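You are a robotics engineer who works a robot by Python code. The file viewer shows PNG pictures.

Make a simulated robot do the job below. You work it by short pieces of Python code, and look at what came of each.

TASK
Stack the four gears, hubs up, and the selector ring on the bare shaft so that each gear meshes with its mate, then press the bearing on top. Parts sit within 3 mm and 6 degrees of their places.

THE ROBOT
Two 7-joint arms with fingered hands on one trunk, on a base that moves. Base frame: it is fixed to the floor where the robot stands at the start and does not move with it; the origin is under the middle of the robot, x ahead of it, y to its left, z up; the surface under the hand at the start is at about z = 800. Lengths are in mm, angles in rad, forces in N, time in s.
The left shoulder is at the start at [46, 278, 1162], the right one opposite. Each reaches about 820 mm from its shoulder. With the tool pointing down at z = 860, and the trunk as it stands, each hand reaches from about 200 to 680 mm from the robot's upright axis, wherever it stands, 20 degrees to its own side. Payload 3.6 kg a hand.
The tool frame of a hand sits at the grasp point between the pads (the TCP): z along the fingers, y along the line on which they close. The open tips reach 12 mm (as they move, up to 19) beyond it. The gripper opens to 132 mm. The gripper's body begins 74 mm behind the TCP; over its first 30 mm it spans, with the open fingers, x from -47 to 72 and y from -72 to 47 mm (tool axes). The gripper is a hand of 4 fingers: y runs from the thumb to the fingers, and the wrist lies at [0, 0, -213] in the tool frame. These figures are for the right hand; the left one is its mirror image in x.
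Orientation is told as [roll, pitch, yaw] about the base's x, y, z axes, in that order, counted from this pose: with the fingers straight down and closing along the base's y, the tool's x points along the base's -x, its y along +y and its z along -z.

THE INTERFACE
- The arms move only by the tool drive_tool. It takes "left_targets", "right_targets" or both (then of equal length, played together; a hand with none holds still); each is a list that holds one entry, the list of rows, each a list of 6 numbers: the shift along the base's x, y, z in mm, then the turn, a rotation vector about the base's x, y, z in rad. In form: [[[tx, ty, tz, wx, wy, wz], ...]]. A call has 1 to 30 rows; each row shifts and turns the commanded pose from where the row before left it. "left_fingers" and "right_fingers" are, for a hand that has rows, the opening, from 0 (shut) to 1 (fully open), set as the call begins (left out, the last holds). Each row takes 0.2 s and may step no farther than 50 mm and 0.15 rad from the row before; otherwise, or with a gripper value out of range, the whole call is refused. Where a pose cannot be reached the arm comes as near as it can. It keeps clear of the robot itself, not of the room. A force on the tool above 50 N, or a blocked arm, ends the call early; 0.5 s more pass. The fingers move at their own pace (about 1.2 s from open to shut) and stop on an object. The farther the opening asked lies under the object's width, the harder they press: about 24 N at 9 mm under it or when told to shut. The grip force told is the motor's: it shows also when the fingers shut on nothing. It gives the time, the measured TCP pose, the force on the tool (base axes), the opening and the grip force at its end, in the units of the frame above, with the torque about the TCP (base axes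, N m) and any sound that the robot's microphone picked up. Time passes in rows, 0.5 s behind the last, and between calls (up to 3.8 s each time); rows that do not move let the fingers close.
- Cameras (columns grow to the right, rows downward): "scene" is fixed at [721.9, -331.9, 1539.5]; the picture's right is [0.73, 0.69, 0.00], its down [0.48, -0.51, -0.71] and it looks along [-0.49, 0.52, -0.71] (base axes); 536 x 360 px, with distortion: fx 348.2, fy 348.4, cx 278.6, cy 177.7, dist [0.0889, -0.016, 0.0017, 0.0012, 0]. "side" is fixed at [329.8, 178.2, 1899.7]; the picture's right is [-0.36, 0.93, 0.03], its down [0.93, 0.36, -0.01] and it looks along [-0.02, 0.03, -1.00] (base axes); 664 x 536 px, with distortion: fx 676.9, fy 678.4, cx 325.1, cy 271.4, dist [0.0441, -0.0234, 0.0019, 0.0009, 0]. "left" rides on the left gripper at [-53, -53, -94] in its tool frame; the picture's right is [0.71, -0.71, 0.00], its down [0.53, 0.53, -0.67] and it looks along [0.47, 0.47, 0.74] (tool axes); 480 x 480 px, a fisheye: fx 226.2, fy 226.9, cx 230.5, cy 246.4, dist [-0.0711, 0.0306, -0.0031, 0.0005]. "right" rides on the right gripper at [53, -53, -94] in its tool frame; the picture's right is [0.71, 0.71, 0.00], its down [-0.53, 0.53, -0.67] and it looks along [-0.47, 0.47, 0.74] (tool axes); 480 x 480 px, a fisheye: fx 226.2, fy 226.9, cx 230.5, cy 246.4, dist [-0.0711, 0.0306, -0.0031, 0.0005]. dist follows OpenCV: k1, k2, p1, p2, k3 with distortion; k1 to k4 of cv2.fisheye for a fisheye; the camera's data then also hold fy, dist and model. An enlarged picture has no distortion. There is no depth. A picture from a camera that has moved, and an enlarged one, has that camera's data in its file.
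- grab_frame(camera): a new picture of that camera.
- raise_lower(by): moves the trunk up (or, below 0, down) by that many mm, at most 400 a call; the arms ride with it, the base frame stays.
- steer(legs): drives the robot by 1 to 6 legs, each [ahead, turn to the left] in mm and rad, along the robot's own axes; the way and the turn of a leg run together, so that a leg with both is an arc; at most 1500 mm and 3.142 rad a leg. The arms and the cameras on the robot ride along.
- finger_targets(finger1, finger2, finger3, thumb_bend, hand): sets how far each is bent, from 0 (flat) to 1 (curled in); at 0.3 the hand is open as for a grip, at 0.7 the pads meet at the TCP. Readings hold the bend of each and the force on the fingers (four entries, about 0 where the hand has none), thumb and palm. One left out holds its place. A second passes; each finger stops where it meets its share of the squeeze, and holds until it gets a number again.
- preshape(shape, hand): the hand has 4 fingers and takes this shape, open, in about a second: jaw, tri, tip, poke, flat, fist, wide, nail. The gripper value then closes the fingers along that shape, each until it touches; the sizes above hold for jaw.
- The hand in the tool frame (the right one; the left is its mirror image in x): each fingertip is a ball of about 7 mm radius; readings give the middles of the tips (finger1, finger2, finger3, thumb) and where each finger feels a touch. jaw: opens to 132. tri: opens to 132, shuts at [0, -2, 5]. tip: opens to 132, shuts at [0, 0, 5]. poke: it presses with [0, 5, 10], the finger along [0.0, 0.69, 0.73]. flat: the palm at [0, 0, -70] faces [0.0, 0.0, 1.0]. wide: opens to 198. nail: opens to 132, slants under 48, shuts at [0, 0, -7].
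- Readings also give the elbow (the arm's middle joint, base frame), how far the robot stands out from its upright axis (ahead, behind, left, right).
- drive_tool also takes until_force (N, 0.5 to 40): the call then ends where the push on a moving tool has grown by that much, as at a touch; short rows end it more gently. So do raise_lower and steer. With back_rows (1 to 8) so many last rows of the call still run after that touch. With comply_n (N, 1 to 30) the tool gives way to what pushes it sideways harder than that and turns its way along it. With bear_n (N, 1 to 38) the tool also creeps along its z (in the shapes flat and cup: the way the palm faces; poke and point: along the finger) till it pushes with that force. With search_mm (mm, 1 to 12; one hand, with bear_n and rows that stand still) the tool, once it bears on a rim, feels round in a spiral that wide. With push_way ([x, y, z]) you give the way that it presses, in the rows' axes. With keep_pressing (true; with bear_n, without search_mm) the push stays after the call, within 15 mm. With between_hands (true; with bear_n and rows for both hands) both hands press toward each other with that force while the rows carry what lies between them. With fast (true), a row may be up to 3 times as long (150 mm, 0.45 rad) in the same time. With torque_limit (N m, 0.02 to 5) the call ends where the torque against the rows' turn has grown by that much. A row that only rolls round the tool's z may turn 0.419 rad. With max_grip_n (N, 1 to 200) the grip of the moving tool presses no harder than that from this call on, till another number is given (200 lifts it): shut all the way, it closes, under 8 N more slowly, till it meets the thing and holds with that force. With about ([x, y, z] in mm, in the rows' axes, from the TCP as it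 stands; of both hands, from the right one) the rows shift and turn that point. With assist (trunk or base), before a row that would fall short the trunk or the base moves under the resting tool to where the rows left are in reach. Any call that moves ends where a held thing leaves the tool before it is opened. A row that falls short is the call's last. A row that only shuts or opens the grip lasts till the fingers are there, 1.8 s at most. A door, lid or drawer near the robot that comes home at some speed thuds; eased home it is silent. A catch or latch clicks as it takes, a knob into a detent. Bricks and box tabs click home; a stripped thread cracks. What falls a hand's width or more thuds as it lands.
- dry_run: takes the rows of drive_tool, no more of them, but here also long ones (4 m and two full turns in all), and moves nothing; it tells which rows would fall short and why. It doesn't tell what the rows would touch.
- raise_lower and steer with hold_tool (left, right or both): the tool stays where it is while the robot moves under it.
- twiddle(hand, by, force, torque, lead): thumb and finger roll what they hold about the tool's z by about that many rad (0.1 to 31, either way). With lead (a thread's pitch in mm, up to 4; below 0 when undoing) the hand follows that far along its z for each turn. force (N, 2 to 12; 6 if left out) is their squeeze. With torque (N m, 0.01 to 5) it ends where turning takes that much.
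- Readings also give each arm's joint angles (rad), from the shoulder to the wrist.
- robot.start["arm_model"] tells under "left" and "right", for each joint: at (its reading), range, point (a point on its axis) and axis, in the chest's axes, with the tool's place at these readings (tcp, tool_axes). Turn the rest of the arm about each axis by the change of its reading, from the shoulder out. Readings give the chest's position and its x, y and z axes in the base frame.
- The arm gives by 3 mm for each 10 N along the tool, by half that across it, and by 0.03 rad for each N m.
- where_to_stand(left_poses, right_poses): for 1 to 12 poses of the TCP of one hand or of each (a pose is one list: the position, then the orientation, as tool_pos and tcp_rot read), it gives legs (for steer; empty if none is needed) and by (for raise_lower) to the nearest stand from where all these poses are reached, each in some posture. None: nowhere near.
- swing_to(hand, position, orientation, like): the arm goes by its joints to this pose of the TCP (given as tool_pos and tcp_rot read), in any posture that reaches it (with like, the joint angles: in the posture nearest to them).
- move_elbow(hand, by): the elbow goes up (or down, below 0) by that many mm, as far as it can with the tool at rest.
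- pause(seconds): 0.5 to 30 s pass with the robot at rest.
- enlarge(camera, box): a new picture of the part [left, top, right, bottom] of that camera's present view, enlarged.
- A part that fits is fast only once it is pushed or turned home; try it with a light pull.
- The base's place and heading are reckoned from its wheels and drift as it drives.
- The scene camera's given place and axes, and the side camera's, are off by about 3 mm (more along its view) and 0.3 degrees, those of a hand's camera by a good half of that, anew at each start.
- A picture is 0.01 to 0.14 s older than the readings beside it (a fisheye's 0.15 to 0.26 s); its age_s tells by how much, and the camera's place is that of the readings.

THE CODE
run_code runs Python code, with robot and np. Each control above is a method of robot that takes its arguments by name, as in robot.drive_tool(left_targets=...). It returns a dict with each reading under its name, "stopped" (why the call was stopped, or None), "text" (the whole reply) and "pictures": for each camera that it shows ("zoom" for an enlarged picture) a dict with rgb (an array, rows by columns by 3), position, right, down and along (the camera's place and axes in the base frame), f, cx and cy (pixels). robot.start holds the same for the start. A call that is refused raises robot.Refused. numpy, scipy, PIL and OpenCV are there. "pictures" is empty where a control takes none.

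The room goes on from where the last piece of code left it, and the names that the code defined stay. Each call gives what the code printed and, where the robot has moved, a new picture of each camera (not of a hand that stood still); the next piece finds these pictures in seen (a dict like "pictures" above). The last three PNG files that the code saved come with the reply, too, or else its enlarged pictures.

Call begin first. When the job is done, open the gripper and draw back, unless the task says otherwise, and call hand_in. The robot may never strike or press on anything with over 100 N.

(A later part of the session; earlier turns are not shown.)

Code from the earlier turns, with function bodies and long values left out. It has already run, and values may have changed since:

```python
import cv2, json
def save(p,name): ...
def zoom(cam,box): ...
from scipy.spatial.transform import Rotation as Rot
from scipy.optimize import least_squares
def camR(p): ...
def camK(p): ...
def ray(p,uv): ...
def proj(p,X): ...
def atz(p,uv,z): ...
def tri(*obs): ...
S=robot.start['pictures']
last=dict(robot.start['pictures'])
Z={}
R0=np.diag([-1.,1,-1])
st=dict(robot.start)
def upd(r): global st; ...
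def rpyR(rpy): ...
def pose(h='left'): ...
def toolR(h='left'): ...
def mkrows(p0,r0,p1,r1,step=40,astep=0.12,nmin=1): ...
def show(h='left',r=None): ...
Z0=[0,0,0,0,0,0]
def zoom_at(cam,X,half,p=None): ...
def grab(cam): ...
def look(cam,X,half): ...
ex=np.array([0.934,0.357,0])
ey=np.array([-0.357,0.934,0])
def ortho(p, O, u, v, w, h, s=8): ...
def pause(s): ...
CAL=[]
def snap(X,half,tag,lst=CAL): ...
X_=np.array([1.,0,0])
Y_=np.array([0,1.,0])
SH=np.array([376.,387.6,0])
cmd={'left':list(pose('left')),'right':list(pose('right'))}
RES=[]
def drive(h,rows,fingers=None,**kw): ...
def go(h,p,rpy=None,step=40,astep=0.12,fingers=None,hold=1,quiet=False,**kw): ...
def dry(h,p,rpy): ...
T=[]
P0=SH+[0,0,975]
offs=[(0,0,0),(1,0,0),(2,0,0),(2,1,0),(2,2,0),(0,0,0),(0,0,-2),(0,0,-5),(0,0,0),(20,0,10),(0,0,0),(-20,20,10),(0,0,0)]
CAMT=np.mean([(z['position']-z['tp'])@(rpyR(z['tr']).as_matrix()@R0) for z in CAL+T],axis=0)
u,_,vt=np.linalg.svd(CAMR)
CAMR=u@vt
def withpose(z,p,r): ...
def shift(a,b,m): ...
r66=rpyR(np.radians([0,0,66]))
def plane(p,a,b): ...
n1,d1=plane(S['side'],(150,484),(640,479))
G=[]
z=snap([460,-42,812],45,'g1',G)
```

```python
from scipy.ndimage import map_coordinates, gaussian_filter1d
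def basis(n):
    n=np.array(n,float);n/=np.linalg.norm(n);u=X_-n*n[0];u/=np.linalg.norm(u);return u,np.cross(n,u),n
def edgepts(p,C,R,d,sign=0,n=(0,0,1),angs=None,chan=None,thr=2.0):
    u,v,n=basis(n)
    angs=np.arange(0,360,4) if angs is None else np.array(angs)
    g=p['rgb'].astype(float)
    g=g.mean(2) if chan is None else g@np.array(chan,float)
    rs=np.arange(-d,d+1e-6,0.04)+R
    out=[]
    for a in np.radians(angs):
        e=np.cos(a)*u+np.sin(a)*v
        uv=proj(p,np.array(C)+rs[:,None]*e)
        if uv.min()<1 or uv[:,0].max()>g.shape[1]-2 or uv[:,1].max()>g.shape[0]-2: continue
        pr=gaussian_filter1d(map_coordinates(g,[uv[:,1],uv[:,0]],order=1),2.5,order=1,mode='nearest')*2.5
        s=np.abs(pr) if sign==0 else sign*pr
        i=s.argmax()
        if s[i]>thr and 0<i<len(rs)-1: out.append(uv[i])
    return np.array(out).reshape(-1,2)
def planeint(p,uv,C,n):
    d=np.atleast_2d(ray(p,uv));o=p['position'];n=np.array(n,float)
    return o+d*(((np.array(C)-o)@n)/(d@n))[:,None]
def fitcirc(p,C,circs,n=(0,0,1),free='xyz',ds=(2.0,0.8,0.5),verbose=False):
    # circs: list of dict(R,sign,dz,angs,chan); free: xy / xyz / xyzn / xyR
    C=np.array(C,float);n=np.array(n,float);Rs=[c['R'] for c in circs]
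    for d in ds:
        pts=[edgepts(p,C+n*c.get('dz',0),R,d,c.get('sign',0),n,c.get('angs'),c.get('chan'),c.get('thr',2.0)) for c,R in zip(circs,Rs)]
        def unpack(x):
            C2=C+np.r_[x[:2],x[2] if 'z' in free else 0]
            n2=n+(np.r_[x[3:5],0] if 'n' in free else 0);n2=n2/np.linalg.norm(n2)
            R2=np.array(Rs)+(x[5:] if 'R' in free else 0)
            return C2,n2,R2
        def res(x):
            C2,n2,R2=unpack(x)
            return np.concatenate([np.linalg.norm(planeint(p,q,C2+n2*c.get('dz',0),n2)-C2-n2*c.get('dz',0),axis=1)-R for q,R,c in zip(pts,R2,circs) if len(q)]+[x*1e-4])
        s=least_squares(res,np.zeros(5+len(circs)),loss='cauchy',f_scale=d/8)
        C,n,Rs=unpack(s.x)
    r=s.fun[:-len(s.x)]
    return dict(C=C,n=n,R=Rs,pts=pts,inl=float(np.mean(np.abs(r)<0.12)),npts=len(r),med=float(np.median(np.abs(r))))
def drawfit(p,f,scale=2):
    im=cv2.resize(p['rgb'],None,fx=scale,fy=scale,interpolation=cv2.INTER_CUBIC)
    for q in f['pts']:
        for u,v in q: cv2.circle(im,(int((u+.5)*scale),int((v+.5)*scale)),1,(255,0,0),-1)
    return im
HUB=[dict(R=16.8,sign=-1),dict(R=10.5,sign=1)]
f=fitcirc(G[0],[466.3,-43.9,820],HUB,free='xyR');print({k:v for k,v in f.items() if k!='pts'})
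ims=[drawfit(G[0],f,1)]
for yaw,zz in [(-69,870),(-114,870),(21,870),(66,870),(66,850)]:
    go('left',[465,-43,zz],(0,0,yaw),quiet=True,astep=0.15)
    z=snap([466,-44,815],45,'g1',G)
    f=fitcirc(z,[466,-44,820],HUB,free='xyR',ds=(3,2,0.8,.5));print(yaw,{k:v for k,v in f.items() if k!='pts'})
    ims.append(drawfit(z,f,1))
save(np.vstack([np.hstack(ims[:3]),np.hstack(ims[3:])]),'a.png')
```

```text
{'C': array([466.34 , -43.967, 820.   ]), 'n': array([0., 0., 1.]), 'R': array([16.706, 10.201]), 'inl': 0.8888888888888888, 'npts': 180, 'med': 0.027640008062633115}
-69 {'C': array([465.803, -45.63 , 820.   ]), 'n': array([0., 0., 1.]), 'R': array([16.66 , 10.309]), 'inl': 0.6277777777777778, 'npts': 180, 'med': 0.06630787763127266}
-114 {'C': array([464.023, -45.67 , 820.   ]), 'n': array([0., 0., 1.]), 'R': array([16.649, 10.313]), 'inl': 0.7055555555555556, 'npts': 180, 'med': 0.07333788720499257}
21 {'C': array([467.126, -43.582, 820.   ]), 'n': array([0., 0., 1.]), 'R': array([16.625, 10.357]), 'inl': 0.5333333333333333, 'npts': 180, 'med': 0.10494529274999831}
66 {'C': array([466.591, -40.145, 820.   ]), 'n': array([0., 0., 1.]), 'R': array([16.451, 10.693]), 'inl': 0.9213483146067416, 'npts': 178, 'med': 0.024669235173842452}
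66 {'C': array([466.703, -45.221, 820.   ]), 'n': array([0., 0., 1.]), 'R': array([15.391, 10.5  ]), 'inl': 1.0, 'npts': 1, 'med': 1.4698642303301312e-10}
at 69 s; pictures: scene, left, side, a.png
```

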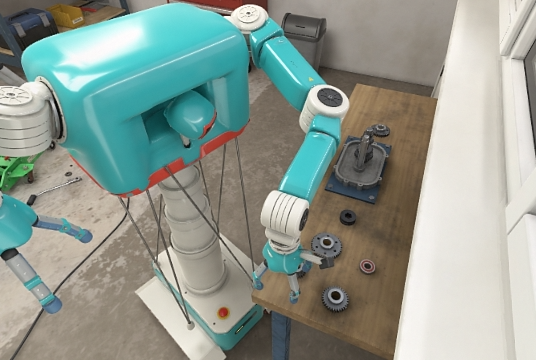

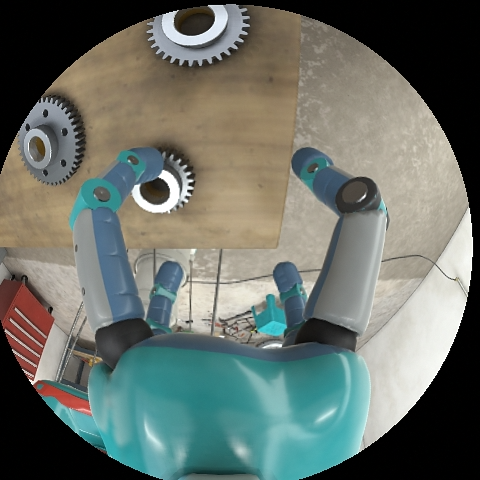

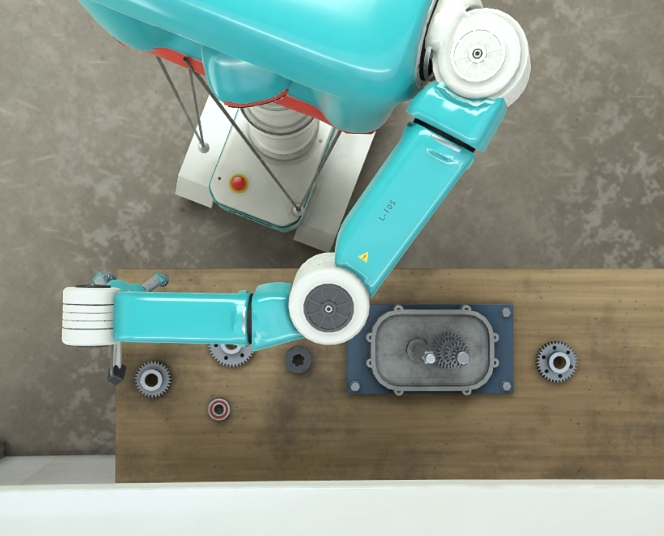

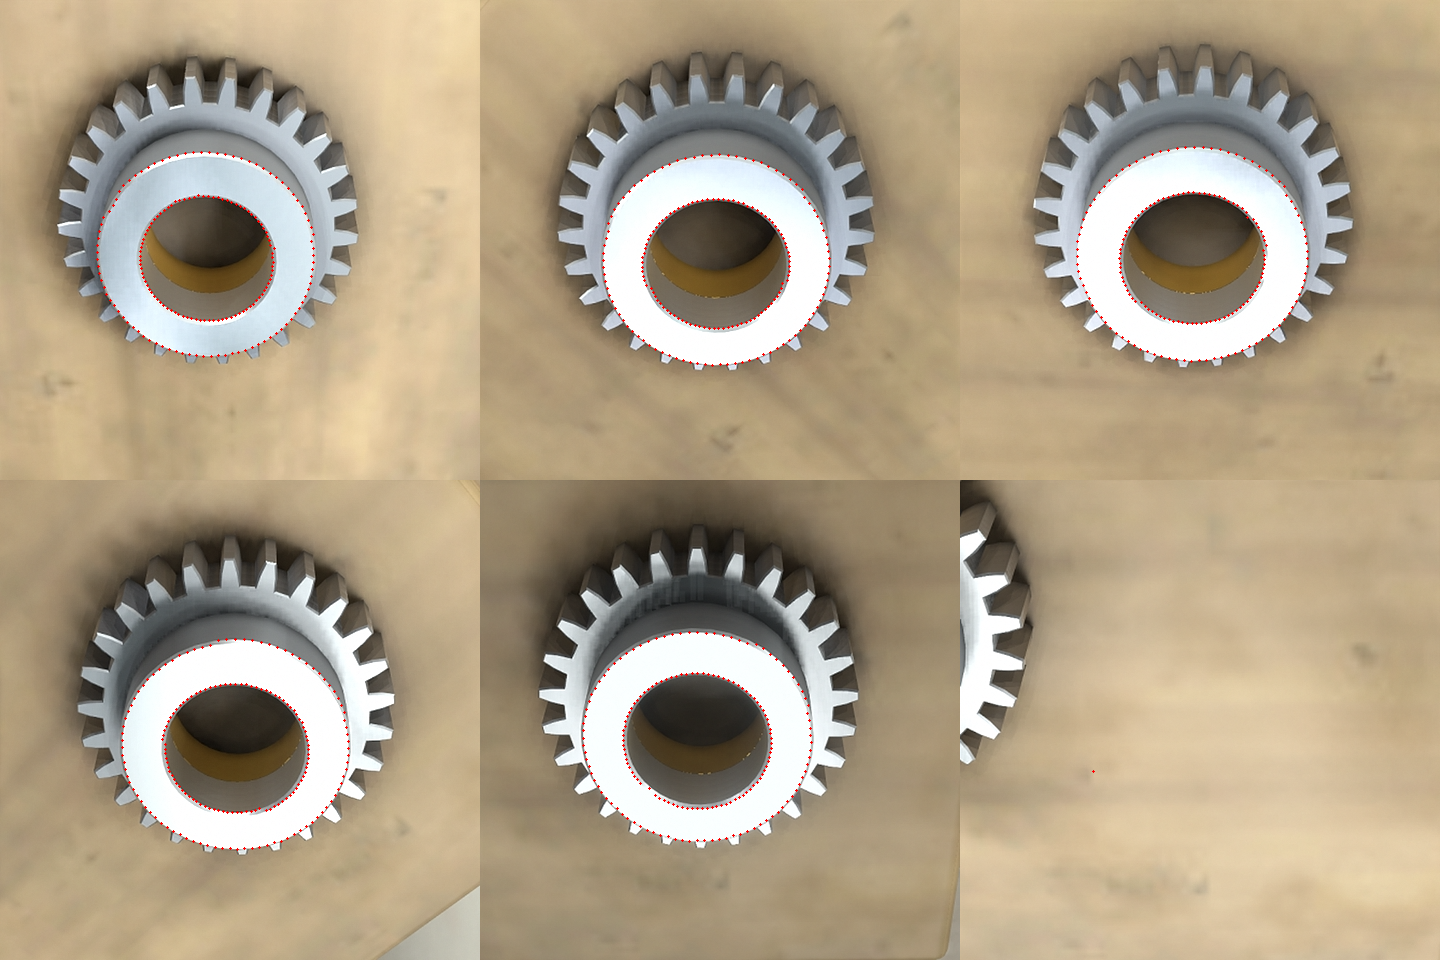

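```python
print(st['text'])
print(cmd['left'][0],cmd['left'][1].as_euler('xyz',degrees=True))
for z in G: print(z['tp'],np.degrees(z['tr']).round(1),z['position'],z['age_s'])
print(np.array(RES[-7:]))
r=pause(1.0);print(r['text'])
z=look('scene',[466,-44,830],45);save(cv2.resize(z['rgb'],None,fx=2,fy=2),'a.png')
p=grab('left');save(cv2.resize(p['rgb'],None,fx=2,fy=2),'b.png')
```

```text
taken
[465. -43. 850.] [ 0.  0. 66.]
[461.2 -44.5 879.5] [  0.1   0.2 -24.1] [ 487.5 -115.4  971.6] 0.228
[467.  -45.3 869.7] [  0.1  -0.1 -69.4] [ 434.9 -114.5  963. ] 0.217
[467.3 -44.6 870. ] [  -0.1   -0.1 -114.4] [396.2 -72.2 962.5] 0.224
[465.8 -45.5 869.5] [ 0.2  0.3 21.3] [535.8 -77.  961.4] 0.219
[466.3 -45.  869.4] [ 0.3  0.1 66.1] [537.5 -17.9 961.8] 0.207
[465.5 -44.6 849.3] [ 0.3  0.1 65.8] [536.8 -18.6 941.2] 0.21
[[ 1.    -0.7   -0.5    0.303  0.116 -0.065]
 [ 1.2   -2.5   -0.5    0.198  0.163 -0.064]
 [ 2.    -2.3   -0.3   -0.033 -0.074 -0.385]
 [ 2.3   -1.6   -0.    -0.005  0.128 -0.42 ]
 [ 0.8   -2.5   -0.5    0.036  0.383  0.256]
 [ 1.3   -2.    -0.6    0.035  0.361  0.119]
 [ 0.5   -1.6   -0.7    0.065  0.285 -0.225]]
time_s: 70.2
left_tool_pos: [465.4, -44.7, 849.7]
left_tcp_rot: [0.004, 0.002, 1.15]
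left_wrist_force: [-0.3, -0.1, 0.0]
left_mean force: [-0.07, -0.12, -0.24]
left_ft_torque: [0.0, -0.03, -0.01]
left_opening: 91.6
left_grasp_force: 0.1
left_shape: jaw
left_bend: [0.42, 0.42, 0.42, 0.42]
left_finger forces: [0.0, 0.1, 0.1, 0.0, 0.0, 0.1]
left_fingertips: [[-52.5, -0.6, 5.1], [-0.2, 52.4, 4.1], [53.0, 0.4, 4.6], [-0.1, -52.8, 5.0]]
left_joint angles: [1.381, 0.133, -1.241, 1.119, -1.824, 1.517, 0.805]
left_elbow: [341.3, 216.1, 1088.3]
right_tool_pos: [301.3, -379.7, 1101.7]
right_tcp_rot: [0.0, 0.002, 0.001]
right_wrist_force: [-0.2, -0.4, -0.4]
right_mean force: [-0.05, 0.16, -0.03]
right_ft_torque: [0.02, -0.01, 0.02]
right_opening: 131.6
right_grasp_force: 0.0
right_shape: jaw
right_bend: [0.3, 0.3, 0.3, 0.3]
right_finger forces: [0.0, 0.0, 0.1, 0.1, 0.1, 0.0]
right_fingertips: [[71.7, -0.1, 5.2], [0.3, 71.9, 5.0], [-72.7, -0.4, 5.3], [0.3, -73.0, 4.7]]
right_joint angles: [1.429, 1.824, -0.969, 2.251, 2.063, -1.693, -0.742]
right_elbow: [89.8, -571.9, 1266.4]
trunk travel left (down, up): [-425.0, 251.0]
robot x, y, heading: [-1.3, 4.0, -0.002]
stands out: [567.0, 250.0, 350.0, 645.0]
chest position: [6.2, 0.2, 1149.5]
chest axes: [[0.9996, 0.0, -0.0286], [0.0, 1.0, 0.0001], [0.0286, -0.0001, 0.9996]]
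at 70 s; pictures: scene, side, a.png, b.png
```

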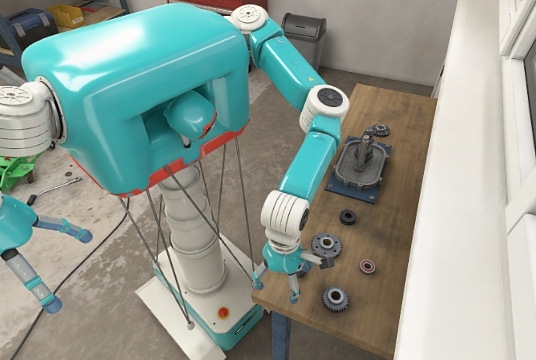

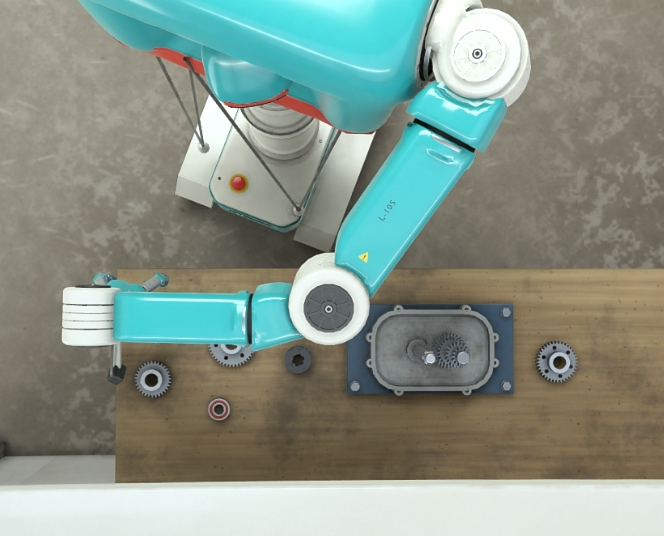

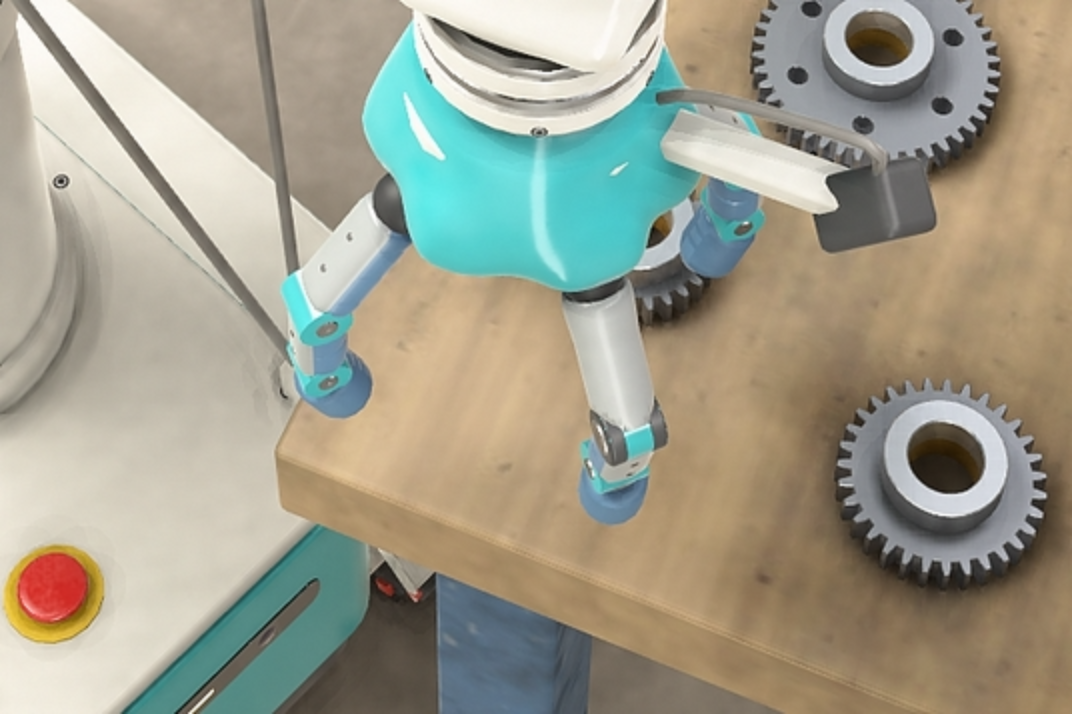

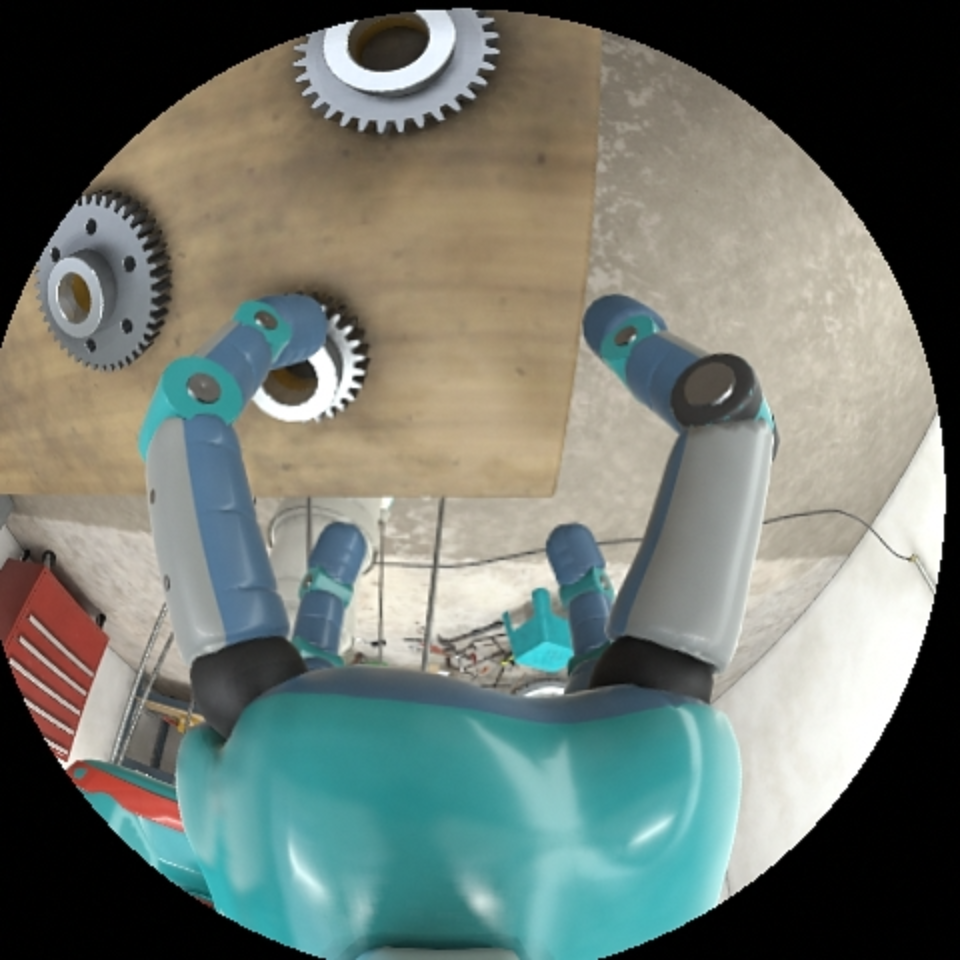

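```python
p=last['left']
X=atz(p,(148,190),820);print(X)
go('left',[465,-43,880],(0,0,66))
go('left',[X[0],X[1],875],(0,0,66))
z=snap([X[0],X[1],815],45,'g1',G)
save(ortho(z,[X[0],X[1],820],X_,Y_,70,70,10),'a.png')
f=fitcirc(z,[X[0],X[1],820],HUB,free='xyR',ds=(4,3,2,0.8,.5));print({k:v for k,v in f.items() if k!='pts'})
save(drawfit(z,f,1),'b.png')
```

```text
[460.342   8.23  820.   ]
t 71.1 left pos [465.8 -44.7 878.8] rot [ 0.23  0.11 65.89] F [-0.2, 0.0, -0.1] T [-0.05, 0.03, 0.02] open 91.6 grip 0.1 stopped None
t 72.1 left pos [461.    8.  874.9] rot [ 0.11  0.23 65.95] F [-0.1, 0.2, 0.5] T [0.0, -0.01, -0.03] open 91.6 grip 0.0 stopped None
{'C': array([457.24,  11.05, 820.  ]), 'n': array([0., 0., 1.]), 'R': array([16.483, 10.685]), 'inl': 0.85, 'npts': 180, 'med': 0.027936755467132812}
at 72 s; pictures: scene, left, side, a.png, b.png
```

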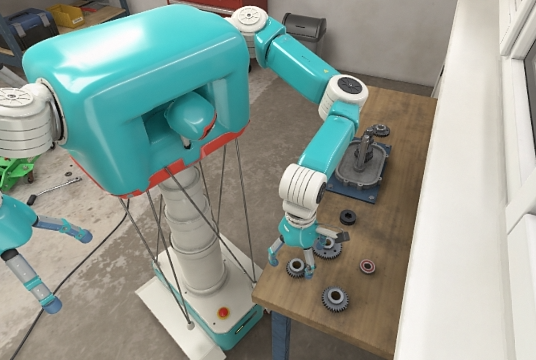

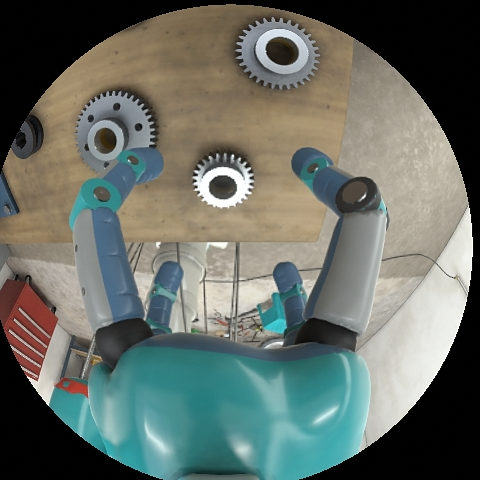

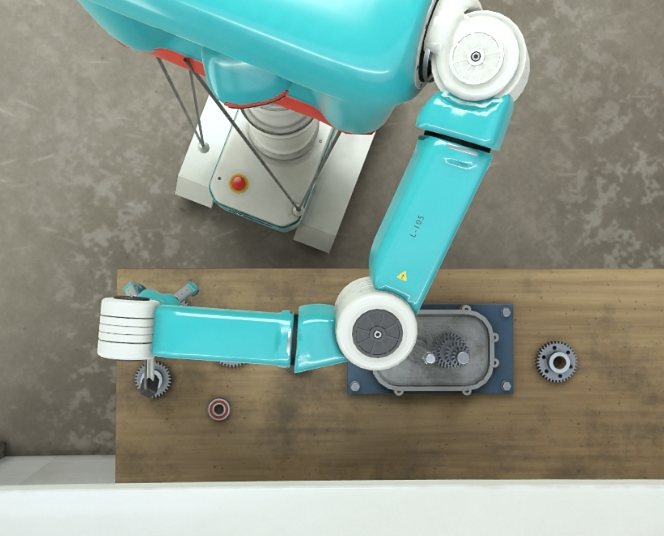

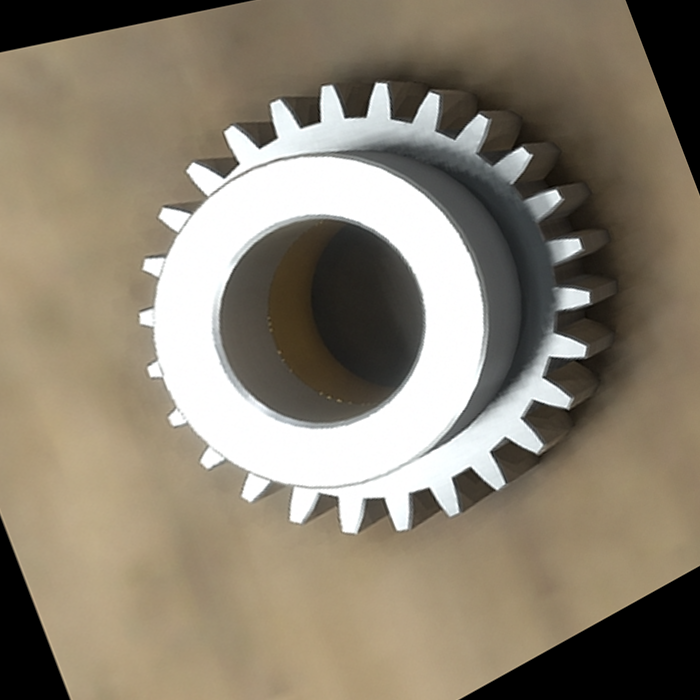

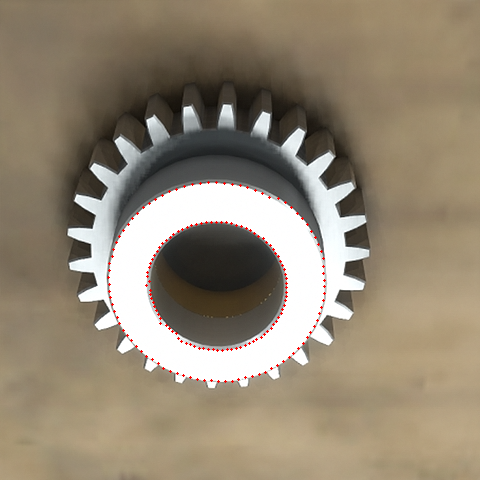

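```python
def ring(p,C,R,n=(0,0,1),K=1440):
    u,v,n=basis(n);a=np.arange(K)*2*np.pi/K
    uv=proj(p,np.array(C)+R*(np.cos(a)[:,None]*u+np.sin(a)[:,None]*v))
    g=p['rgb'].astype(float)
    return a,np.stack([map_coordinates(g[...,i],[uv[:,1],uv[:,0]],order=1) for i in range(3)],1)
def polar(p,C,r0,r1,n=(0,0,1),s=12):
    return np.stack([ring(p,C,R,n)[1] for R in np.arange(r1,r0,-1/s)]).clip(0,255).astype(np.uint8)
a,v=ring(z,f['C']-[0,0,10],22.6);sp=np.abs(np.fft.rfft(v[:,2]));print('G1 N',np.argsort(-sp[10:80])[:3]+10)
for n,uv,R in [('big',(332+2/1.5,268-1),36.2),('mid2',(332+1,268),26.8),('g3',(332+3,268+3),30.5)]:
    C=atz(Z[n],uv,810);a,v=ring(Z[n],C,R);sp=np.abs(np.fft.rfft(v[:,2]));print(n,C,np.argsort(-sp[10:80])[:3]+10)
im1=ortho(z,f['C']-[0,0,10],ex,ey,60,60,10)
ims=[im1]
zz=T[0]
for h in [839,859,895,915]:
    ims.append(ortho(T[11],SH+49*ey+[0,0,h],ex,ey,60,60,10))
ims.append(ortho(T[11],SH+49*ey+[0,0,928],ex,ey,60,60,10))
save(np.vstack([np.hstack(ims[:3]),np.hstack(ims[3:])]),'a.png')
```

```text
G1 N [26 52 25]
big [462.992 108.274 810.   ] [42 41 43]
mid2 [560.215  12.035 810.   ] [31 30 32]
g3 [305.147 608.685 810.   ] [36 37 35]
at 72 s; pictures: a.png
```

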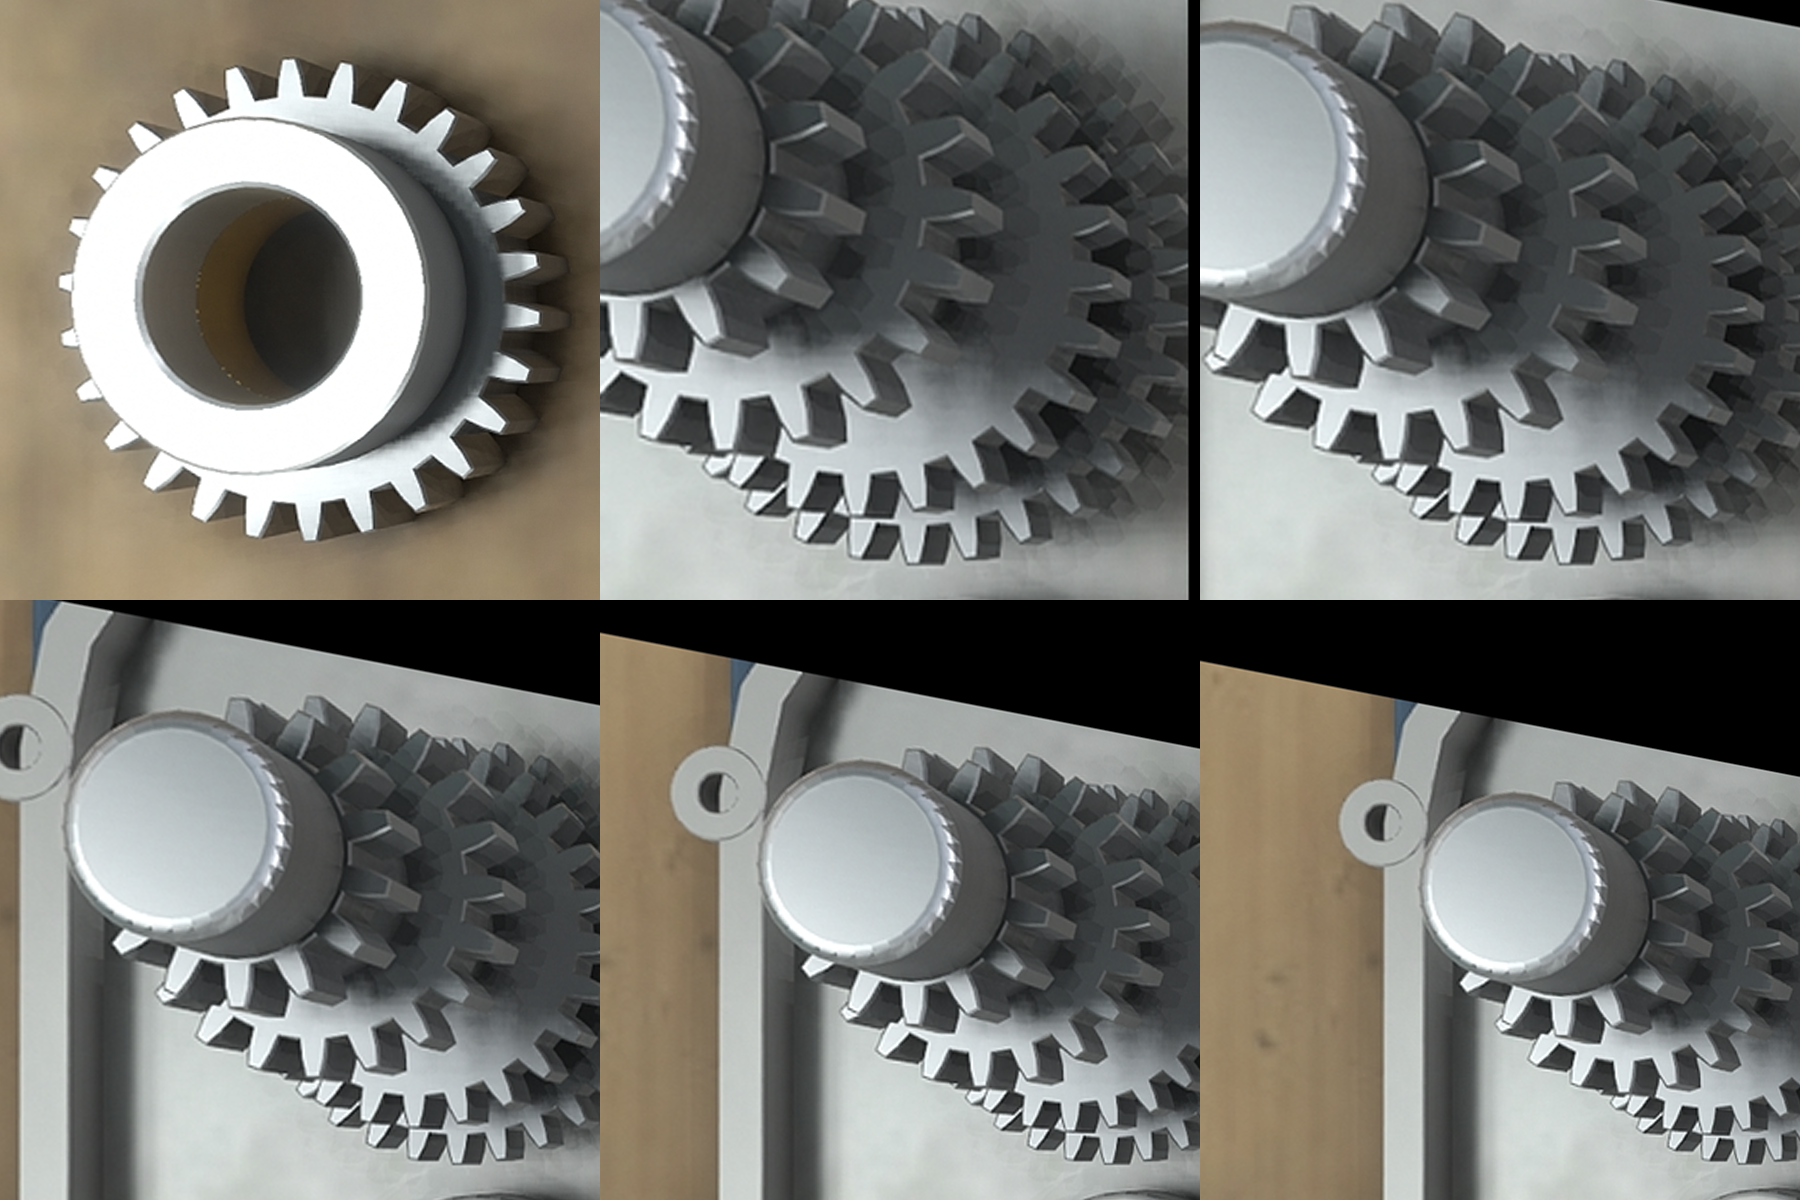

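```python
CAMT0=CAMT.copy()
CAMT=CAMT0+[2.3,0.53,0]
def relpic(z,r=None):
    # picture in a frame with base axes and the TCP at the origin
    Rt=camR(z).T@CAMR
    q=dict(z);q['position']=Rt@CAMT;q['Rt']=Rt
    return q
def rsnap(Xrel,half):
    p=relpic(grab('left'))
    z=zoom_at('left',Xrel,half,p=p)
    return relpic(z)
def mv(d,rot=(0,0,0),h='left',step=40,hold=1,**kw):
    return go(h,cmd[h][0]+np.array(d,float),Rot.from_rotvec(np.radians(rot))*cmd[h][1],step=step,hold=hold,**kw)
HUB=[dict(R=16.5,sign=-1),dict(R=10.7,sign=1)]
def pf(f): print({k:(np.round(v,3) if k!='pts' else '') for k,v in f.items()})
go('left',[455.8,9.5,845],(0,0,66),fingers=72/132)
q=rsnap([0,0,-27],50)
f=fitcirc(q,[0,0,-25],HUB,free='xy',ds=(4,3,2));f=fitcirc(q,f['C'],HUB,free='xyz');pf(f)
save(drawfit(q,f,1),'b.png')
```

```text
t 73.0 left pos [459.1   9.1 844.2] rot [ 0.23  0.11 65.95] F [-1.0, 0.0, -0.1] T [-0.02, 0.0, 0.01] open 75.3 grip 0.0 stopped None
{'C': array([ -0.819,   1.489, -24.096]), 'n': array([0., 0., 1.]), 'R': array([16.5, 10.7]), 'pts': '', 'inl': np.float64(0.889), 'npts': np.int64(171), 'med': np.float64(0.025)}
at 73 s; pictures: scene, left, side, b.png
```

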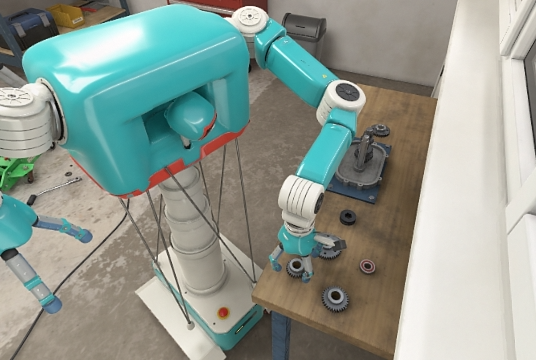

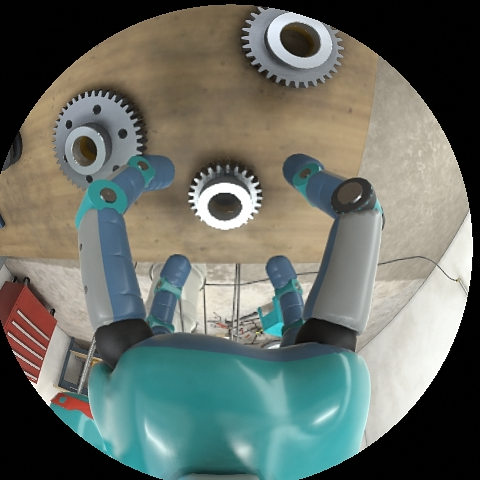

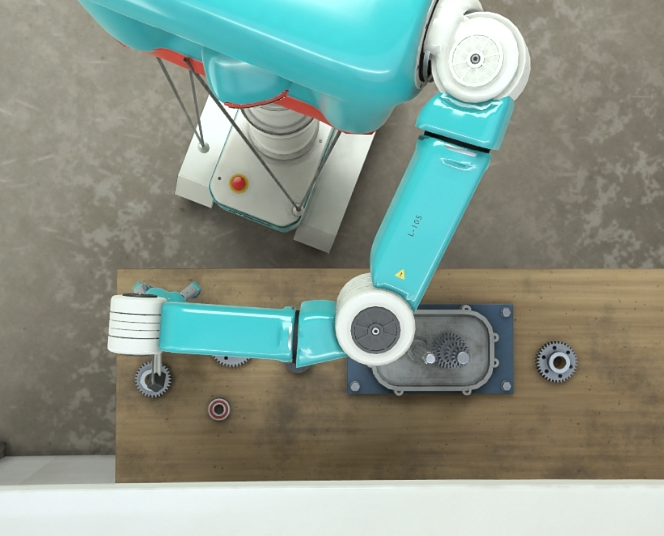

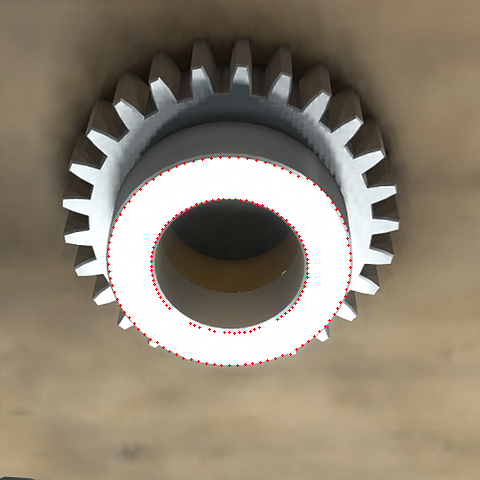

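```python
mv([-0.8,1.5,-25])
q=rsnap([0,0,-3],50)
f=fitcirc(q,[0,0,1],HUB,free='xy',ds=(4,3,2));f=fitcirc(q,f['C'],HUB,free='xyz');pf(f)
c_before=cmd['left'][0].copy()
r=drive('left',[[0,0,-0.7,0,0,0]]*16,until_force=2.5);show();print(r['text'])
q=rsnap([0,0,3],50)
f=fitcirc(q,[0,0,8],HUB,free='xy',ds=(4,3,2));f=fitcirc(q,f['C'],HUB,free='xyz');pf(f)
save(drawfit(q,f,1),'b.png')
```

```text
t 73.6 left pos [457.8   8.8 820.6] rot [ 0.23  0.11 65.95] F [-0.5, -0.7, -0.9] T [-0.01, 0.02, 0.0] open 71.9 grip 0.0 stopped None
{'C': array([ 0.418,  1.767, -7.14 ]), 'n': array([0., 0., 1.]), 'R': array([16.5, 10.7]), 'pts': '', 'inl': np.float64(0.945), 'npts': np.int64(164), 'med': np.float64(0.019)}
t 76.3 left pos [456.4   9.6 813.9] rot [ 0.23  0.11 65.95] F [0.2, -0.6, 0.3] T [0.03, 0.0, 0.01] open 71.8 grip 0.1 stopped stopped in row 11 (left hand): the force on the tool changed by as much as was asked; the commanded pose now lies on the row's line, as far along as the tool got
time_s: 76.3
left_tool_pos: [456.4, 9.6, 813.9]
left_tcp_rot: [0.004, 0.002, 1.151]
left_wrist_force: [0.2, -0.6, 0.3]
left_ft_torque: [0.03, 0.0, 0.01]
left_opening: 71.8
left_grasp_force: 0.1
left_shape: jaw
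left_bend: [0.48, 0.48, 0.49, 0.48]
left_finger forces: [0.3, 0.3, 0.1, 0.0, 0.1, 0.0]
left_fingertips: [[-42.8, -0.7, 4.4], [0.0, 42.8, 5.1], [41.4, -0.1, 4.9], [-0.2, -42.7, 5.0]]
left_joint angles: [1.267, 0.288, -1.272, 1.326, -1.878, 1.482, 0.841]
left_elbow: [344.4, 274.6, 1064.5]
right_tool_pos: [301.2, -379.7, 1101.7]
right_tcp_rot: [0.0, 0.002, 0.001]
right_wrist_force: [-0.1, -0.5, 0.2]
right_ft_torque: [-0.01, -0.02, 0.01]
right_opening: 131.6
right_grasp_force: 0.0
right_shape: jaw
right_bend: [0.3, 0.3, 0.3, 0.3]
right_finger forces: [0.0, 0.0, 0.0, 0.0, 0.0, 0.0]
right_fingertips: [[71.7, -0.1, 5.2], [0.3, 71.9, 5.0], [-72.7, -0.4, 5.3], [0.3, -73.0, 4.7]]
right_joint angles: [1.435, 1.824, -0.963, 2.246, 2.068, -1.702, -0.742]
right_elbow: [92.1, -575.0, 1266.2]
left joints allow a turn about the tool's z of: [3.84, -2.618]
trunk travel left (down, up): [-425.0, 251.0]
robot x, y, heading: [-1.3, 4.0, -0.002]
stands out: [556.0, 250.0, 354.0, 645.0]
chest position: [7.0, -0.3, 1147.6]
chest axes: [[0.9996, -0.0001, -0.0295], [0.0001, 1.0, 0.0001], [0.0295, -0.0001, 0.9996]]
stopped in row 11 (left hand): the force on the tool changed by as much as was asked; the commanded pose now lies on the row's line, as far along as the tool got
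{'C': array([1.227, 1.2  , 6.501]), 'n': array([0., 0., 1.]), 'R': array([16.5, 10.7]), 'pts': '', 'inl': np.float64(0.947), 'npts': np.int64(170), 'med': np.float64(0.024)}
at 76 s; pictures: scene, left, side, b.png
```

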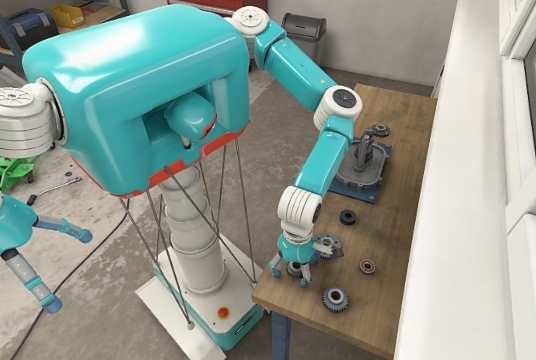

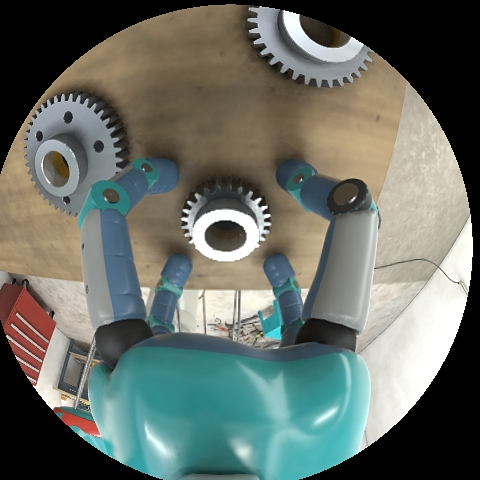

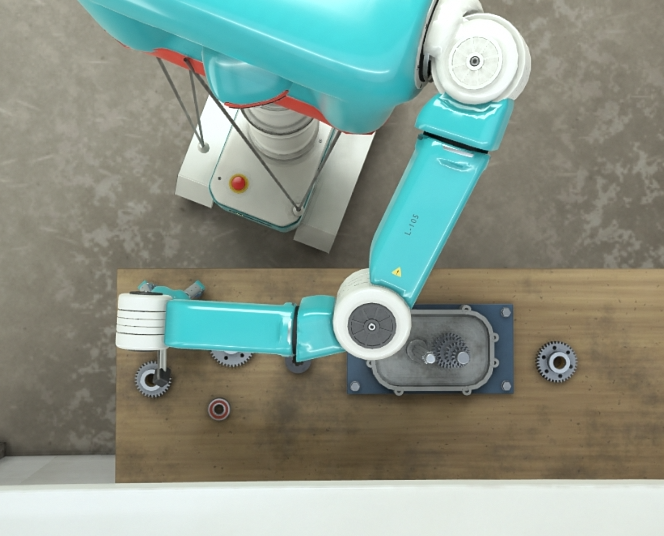

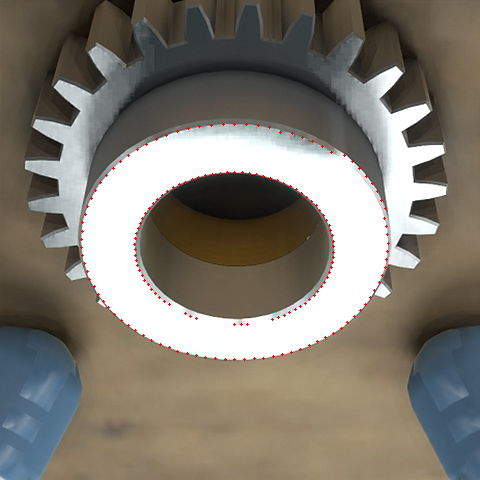

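```python
def rsnap(Xrel,half,wait=0.6):
    if wait: pause(wait)
    p=relpic(grab('left'))
    z=zoom_at('left',Xrel,half,p=p)
    return relpic(z)
M=1.75
def toothpoly(N,ph):
    rp=N*M/2;pts=[]
    for k in range(N):
        a=np.radians(ph)+2*np.pi*k/N;e=np.array([np.cos(a),np.sin(a),0]);t=np.array([-e[1],e[0],0])
        for r,w in [(rp-2.1,-1.35),(rp,-1.1),(rp+1.7,-.55),(rp+1.7,.55),(rp,1.1),(rp-2.1,1.35)]: pts.append(r*e+w*t)
    return np.array(pts)
def overlay(im,p,X,scale,col=(255,0,0),closed=True):
    uv=(proj(p,X)+.5)*scale-.5
    cv2.polylines(im,[np.round(uv*16).astype(np.int32)],closed,col,1,cv2.LINE_AA,4);return im
def up(p,scale=2): return cv2.resize(p['rgb'],None,fx=scale,fy=scale,interpolation=cv2.INTER_CUBIC)
def circ(C,R,n=(0,0,1)):
    u,v,n=basis(n);a=np.linspace(0,2*np.pi,90);return np.array(C)+R*(np.cos(a)[:,None]*u+np.sin(a)[:,None]*v)
def phase(p,C,N,a0,a1,n=(0,0,1),dr=(-0.8,0,0.8),sign=1):
    # angle (deg, base) of a tooth centre, from the arc a0..a1
    s=0
    for d in dr:
        a,v=ring(p,C,N*M/2+d,n);v=v[:,2]
        ad=(np.degrees(a)-a0)%360;L=(a1-a0)%360 or 360
        w=np.where(ad<L,np.sin(np.pi*ad/L)**2 if L<360 else 1,0)
        v=v-np.sum(v*w)/w.sum()
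        s+=np.sum(w*v*np.exp(1j*N*a))*sign
    return (np.degrees(np.angle(s))/N)%(360/N)
mv([1.2,1.2,10.3])
q=rsnap([0,0,-8],55)
f=fitcirc(q,[0,0,-3.5],HUB,free='xy',ds=(4,3,2));f=fitcirc(q,f['C'],HUB,free='xyz');pf(f)
Cf=f['C']-[0,0,10]
for a0,a1 in [(60,130),(-90,-20),(-30,70),(-90,130)]: print(a0,a1,phase(q,Cf,26,a0,a1))
ph=phase(q,Cf,26,-90,130)
save(overlay(up(q),q,Cf+toothpoly(26,ph),2),'a.png')
# layshaft from the overhead camera
zl=dict(Z['lay'])
Xs=atz(zl,(588/2,615/2),940);Xl=atz(zl,(986/2,603/2),930);Xc=atz(zl,(430/2,520/2),829)
print(Xs,Xl,Xc,np.degrees(np.arctan2(*(Xl-Xs)[1::-1])),np.linalg.norm((Xl-Xs)[:2]))
ims=[]
for h,N in [(839,30),(859,25),(895,20),(915,14)]:
    C=np.r_[Xl[:2],h]
    ims.append(ortho(zl,C,ex,ey,60,60,8))
save(np.vstack([np.hstack(ims[:2]),np.hstack(ims[2:])]),'b.png')
```

```text
t 77.0 left pos [457.   10.6 823. ] rot [ 0.23  0.23 65.95] F [0.2, -0.8, -0.9] T [-0.03, 0.0, -0.03] open 71.8 grip 0.1 stopped None
{'C': array([ 0.35 ,  0.065, -3.589]), 'n': array([0., 0., 1.]), 'R': array([16.5, 10.7]), 'pts': '', 'inl': np.float64(0.946), 'npts': np.int64(168), 'med': np.float64(0.027)}
60 130 2.8878685521220686
-90 -20 2.660880343559856
-30 70 2.606122848474844
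-90 130 2.6666059378690514
[368.514 387.056 940.   ] [350.677 433.505 930.   ] [368.699 387.192 829.   ] 111.00782228814782 49.75607206386356
at 78 s; pictures: scene, left, side, a.png, b.png
```

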